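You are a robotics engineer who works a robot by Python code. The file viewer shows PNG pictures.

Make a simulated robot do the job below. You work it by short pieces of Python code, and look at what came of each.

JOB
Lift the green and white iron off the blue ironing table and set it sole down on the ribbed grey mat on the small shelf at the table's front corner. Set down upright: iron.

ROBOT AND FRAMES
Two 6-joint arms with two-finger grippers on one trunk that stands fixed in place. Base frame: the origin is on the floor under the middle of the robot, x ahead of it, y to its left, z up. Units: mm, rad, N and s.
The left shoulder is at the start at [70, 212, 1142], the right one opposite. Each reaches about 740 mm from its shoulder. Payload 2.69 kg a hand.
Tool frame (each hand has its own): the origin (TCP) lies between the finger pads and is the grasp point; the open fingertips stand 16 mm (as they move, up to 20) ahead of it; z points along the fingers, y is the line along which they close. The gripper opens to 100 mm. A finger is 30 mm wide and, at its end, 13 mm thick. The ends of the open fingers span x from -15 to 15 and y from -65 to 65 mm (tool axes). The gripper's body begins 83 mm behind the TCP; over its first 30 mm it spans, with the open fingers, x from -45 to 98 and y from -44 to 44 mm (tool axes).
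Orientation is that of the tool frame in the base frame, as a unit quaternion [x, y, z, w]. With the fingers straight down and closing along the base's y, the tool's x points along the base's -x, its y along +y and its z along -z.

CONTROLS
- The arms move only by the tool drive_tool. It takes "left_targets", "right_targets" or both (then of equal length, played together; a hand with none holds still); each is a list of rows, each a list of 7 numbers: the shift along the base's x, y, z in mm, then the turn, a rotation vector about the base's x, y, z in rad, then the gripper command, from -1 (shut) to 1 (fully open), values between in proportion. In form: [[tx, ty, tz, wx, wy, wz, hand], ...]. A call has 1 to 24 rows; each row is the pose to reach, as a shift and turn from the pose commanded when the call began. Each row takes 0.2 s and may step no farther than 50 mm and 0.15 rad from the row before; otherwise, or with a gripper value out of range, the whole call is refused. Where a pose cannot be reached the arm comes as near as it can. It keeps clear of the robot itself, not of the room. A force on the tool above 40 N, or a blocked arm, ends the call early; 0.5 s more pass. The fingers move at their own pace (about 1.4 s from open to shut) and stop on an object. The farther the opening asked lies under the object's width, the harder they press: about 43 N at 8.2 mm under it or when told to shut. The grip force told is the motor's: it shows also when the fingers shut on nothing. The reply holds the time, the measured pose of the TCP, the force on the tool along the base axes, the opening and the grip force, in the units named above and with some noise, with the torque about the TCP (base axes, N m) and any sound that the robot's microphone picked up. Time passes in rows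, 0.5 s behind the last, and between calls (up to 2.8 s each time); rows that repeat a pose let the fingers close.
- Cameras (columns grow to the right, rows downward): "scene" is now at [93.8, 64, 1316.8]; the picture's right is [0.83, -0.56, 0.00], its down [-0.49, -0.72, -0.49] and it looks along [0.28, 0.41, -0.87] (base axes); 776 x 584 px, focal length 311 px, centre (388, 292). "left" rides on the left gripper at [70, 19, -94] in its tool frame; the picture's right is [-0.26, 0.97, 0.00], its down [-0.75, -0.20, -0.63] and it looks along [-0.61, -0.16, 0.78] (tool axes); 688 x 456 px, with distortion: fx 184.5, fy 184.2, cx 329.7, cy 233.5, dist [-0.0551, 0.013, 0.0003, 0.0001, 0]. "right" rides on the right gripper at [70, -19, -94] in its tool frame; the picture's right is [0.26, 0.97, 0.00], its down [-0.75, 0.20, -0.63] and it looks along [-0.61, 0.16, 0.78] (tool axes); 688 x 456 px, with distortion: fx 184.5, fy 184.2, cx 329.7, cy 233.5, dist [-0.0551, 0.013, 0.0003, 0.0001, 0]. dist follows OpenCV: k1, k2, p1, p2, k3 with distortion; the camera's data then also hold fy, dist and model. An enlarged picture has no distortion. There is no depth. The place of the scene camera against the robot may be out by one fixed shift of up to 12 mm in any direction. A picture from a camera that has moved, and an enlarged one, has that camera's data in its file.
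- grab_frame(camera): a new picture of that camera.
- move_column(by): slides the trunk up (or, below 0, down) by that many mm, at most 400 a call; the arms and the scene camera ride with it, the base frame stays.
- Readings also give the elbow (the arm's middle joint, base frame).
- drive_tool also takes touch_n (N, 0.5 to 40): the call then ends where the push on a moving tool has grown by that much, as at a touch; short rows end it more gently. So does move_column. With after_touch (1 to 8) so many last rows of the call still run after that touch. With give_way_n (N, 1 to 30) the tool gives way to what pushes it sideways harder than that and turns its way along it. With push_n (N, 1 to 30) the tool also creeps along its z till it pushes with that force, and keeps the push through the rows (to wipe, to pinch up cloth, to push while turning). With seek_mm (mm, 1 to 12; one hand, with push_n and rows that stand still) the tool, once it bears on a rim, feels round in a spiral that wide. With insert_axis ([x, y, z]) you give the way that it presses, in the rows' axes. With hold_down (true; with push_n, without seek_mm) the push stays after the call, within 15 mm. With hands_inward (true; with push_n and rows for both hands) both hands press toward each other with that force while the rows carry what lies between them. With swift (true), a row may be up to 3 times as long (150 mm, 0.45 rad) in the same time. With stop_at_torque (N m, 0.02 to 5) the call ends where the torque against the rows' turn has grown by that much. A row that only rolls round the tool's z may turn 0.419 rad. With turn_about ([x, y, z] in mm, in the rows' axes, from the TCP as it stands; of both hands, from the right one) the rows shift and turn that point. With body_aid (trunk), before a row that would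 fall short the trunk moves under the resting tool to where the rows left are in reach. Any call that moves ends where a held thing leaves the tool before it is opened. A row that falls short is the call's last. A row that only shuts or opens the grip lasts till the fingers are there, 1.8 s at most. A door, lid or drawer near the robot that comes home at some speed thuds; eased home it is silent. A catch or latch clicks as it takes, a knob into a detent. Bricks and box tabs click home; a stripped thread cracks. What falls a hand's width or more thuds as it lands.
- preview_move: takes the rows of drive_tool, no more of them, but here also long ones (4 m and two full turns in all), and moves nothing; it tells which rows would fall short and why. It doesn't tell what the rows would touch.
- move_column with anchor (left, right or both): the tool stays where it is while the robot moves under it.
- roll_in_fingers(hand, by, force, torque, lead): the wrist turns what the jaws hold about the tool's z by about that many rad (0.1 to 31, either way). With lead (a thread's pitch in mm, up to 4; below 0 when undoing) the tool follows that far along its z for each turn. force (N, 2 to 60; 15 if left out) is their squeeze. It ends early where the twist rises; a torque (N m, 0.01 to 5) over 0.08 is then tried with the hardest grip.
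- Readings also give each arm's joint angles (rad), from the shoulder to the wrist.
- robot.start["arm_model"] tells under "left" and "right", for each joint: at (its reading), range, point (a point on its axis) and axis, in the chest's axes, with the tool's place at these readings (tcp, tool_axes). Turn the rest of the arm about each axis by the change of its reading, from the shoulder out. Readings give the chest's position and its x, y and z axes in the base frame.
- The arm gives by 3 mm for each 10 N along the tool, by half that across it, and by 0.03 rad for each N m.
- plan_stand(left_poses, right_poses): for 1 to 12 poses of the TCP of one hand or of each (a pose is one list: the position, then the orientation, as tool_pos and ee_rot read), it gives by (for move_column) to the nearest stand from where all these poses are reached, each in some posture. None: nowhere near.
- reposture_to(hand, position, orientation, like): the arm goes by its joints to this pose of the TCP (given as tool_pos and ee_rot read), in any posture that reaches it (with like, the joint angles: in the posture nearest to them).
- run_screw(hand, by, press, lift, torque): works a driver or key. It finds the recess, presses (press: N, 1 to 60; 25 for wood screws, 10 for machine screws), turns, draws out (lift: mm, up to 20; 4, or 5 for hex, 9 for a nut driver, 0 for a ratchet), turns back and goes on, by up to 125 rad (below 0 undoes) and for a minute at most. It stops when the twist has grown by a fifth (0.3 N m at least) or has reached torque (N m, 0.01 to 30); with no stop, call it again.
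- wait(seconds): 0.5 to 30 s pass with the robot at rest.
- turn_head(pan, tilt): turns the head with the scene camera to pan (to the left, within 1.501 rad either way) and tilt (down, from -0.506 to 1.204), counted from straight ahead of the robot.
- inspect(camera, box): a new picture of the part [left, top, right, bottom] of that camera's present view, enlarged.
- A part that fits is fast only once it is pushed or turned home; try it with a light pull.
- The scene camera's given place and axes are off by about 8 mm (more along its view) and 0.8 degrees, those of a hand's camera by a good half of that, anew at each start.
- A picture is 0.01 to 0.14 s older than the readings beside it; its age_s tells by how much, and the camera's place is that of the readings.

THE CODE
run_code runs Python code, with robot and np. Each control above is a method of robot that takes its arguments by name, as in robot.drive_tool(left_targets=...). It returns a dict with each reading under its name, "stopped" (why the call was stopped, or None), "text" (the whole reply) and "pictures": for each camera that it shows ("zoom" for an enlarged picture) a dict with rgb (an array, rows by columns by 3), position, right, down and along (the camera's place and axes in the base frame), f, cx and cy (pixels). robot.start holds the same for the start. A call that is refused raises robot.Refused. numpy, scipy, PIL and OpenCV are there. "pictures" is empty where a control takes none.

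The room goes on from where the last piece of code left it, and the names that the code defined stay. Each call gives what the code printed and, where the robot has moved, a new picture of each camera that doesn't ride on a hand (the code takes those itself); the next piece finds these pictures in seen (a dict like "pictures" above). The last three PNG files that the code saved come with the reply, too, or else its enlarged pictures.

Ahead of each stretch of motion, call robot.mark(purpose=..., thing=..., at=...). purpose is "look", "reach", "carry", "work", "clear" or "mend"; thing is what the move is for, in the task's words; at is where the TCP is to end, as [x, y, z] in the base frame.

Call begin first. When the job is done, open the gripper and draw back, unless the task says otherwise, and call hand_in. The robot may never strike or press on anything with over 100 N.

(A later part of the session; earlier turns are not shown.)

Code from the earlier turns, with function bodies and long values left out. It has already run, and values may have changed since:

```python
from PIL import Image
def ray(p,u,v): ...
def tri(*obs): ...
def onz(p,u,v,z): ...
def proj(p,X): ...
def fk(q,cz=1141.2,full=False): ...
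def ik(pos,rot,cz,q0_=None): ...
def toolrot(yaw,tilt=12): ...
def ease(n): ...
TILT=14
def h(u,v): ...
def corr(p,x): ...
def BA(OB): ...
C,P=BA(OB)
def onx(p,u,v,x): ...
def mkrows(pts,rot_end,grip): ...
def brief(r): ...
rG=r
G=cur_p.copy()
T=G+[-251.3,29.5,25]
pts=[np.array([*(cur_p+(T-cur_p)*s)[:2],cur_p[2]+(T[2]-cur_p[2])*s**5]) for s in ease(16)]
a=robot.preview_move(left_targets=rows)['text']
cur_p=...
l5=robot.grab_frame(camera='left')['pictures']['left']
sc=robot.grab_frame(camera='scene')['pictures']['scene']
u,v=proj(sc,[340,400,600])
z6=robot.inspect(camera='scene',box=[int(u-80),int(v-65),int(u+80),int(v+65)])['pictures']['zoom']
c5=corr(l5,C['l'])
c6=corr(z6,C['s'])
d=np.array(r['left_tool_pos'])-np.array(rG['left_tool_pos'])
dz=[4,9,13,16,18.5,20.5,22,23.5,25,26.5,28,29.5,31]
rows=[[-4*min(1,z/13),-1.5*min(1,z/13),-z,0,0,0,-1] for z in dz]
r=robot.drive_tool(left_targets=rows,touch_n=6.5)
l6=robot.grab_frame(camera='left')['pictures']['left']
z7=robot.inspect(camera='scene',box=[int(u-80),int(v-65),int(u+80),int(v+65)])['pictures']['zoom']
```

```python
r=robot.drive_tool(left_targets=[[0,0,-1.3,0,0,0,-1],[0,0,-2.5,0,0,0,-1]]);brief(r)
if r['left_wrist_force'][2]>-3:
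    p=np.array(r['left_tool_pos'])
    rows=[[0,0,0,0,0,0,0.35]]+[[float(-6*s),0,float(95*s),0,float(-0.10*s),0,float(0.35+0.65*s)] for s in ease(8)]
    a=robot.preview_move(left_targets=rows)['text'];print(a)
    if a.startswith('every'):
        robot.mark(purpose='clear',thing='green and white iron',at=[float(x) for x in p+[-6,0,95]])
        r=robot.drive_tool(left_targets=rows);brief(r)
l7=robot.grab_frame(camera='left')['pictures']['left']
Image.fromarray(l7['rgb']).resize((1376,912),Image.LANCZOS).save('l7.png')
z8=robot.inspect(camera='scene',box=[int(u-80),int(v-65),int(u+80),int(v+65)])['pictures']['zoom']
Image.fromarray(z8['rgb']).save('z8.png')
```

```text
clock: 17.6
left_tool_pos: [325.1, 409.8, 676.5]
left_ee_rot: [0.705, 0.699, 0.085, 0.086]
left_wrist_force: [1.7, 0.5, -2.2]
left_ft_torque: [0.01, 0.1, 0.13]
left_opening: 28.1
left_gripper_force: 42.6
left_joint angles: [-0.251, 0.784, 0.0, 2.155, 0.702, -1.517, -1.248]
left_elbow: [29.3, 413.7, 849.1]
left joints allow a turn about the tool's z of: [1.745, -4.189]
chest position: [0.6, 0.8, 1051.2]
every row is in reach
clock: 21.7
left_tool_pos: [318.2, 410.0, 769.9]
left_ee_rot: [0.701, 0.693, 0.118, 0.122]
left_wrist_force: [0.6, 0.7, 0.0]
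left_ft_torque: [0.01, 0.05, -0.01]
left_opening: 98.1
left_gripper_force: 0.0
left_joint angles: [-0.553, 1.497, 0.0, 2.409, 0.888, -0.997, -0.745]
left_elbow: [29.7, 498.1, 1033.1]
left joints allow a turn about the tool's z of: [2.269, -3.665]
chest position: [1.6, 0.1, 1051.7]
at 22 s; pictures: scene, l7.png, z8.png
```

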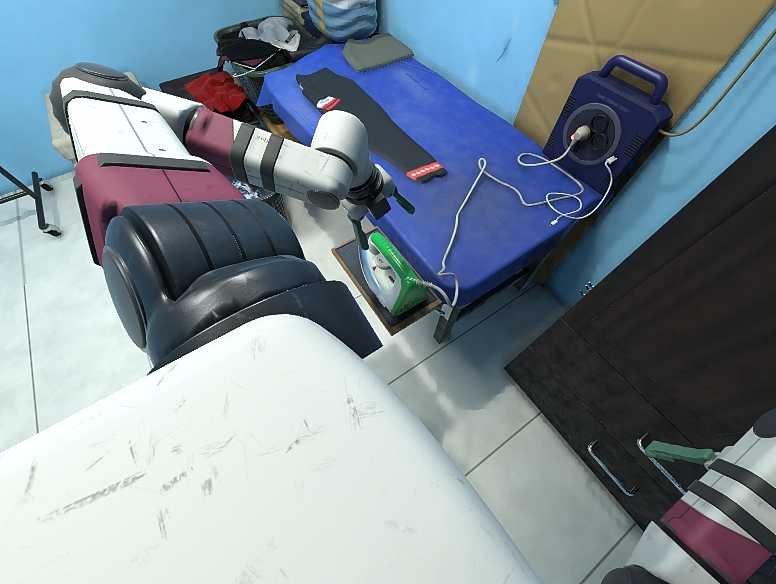

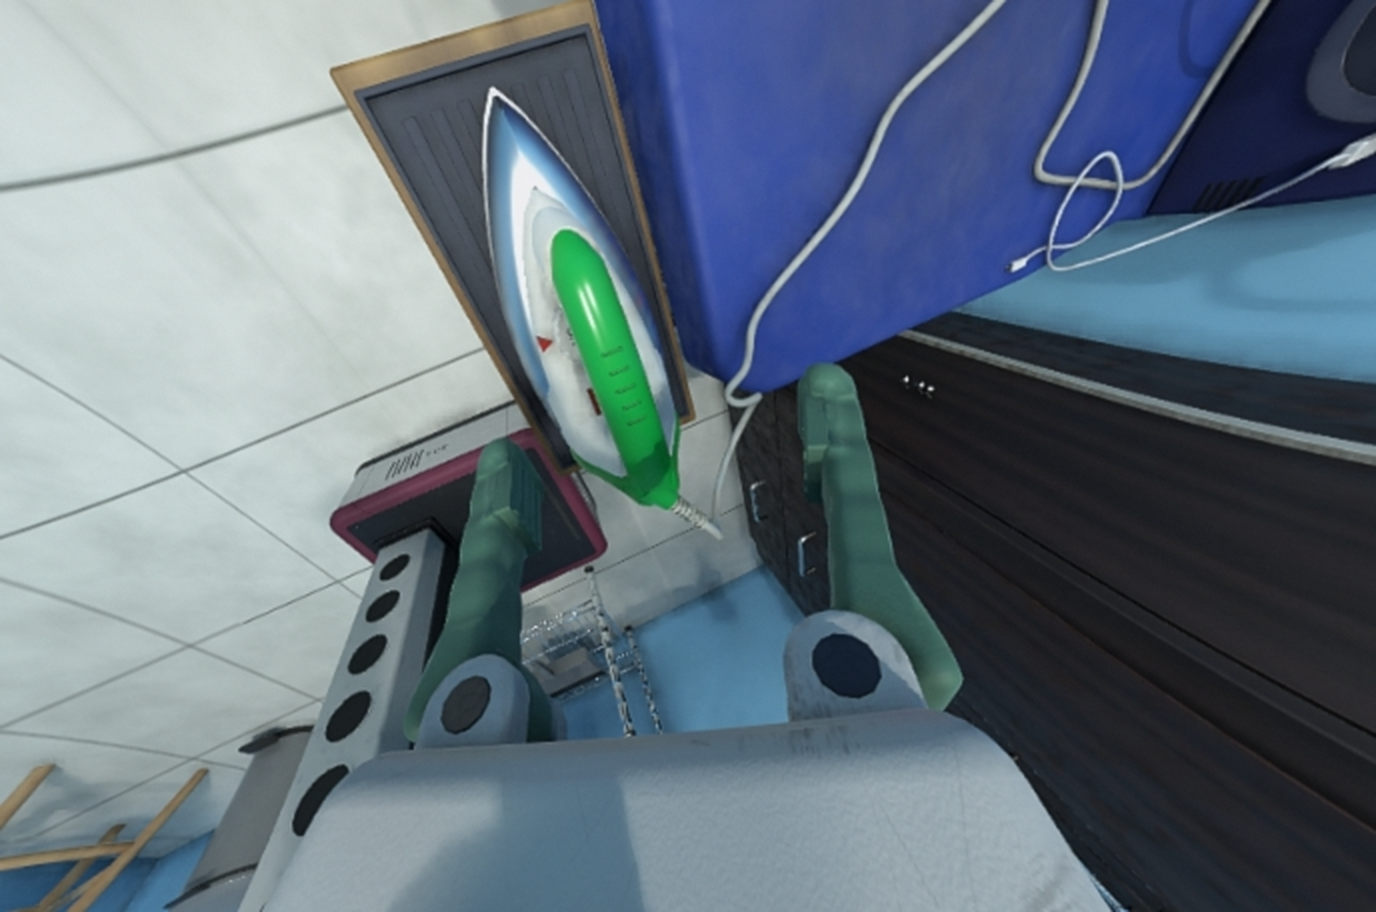

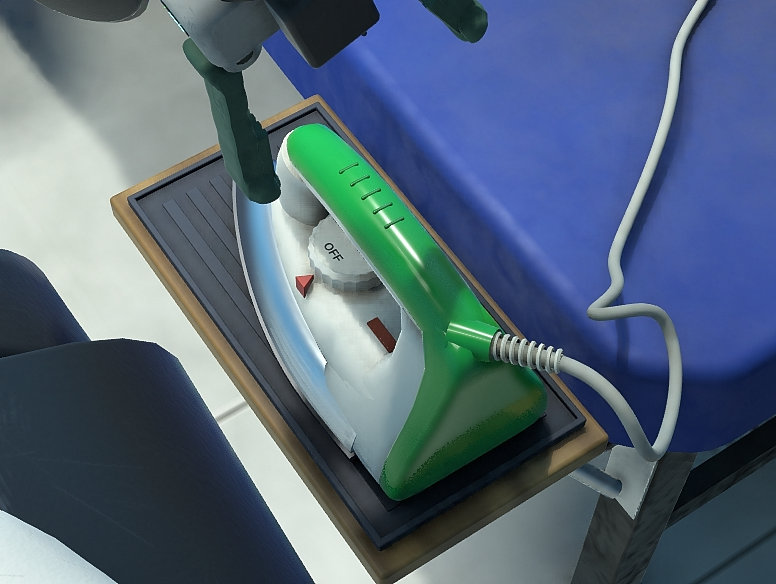

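Request:
hand_in()

```text
Handed in.
```

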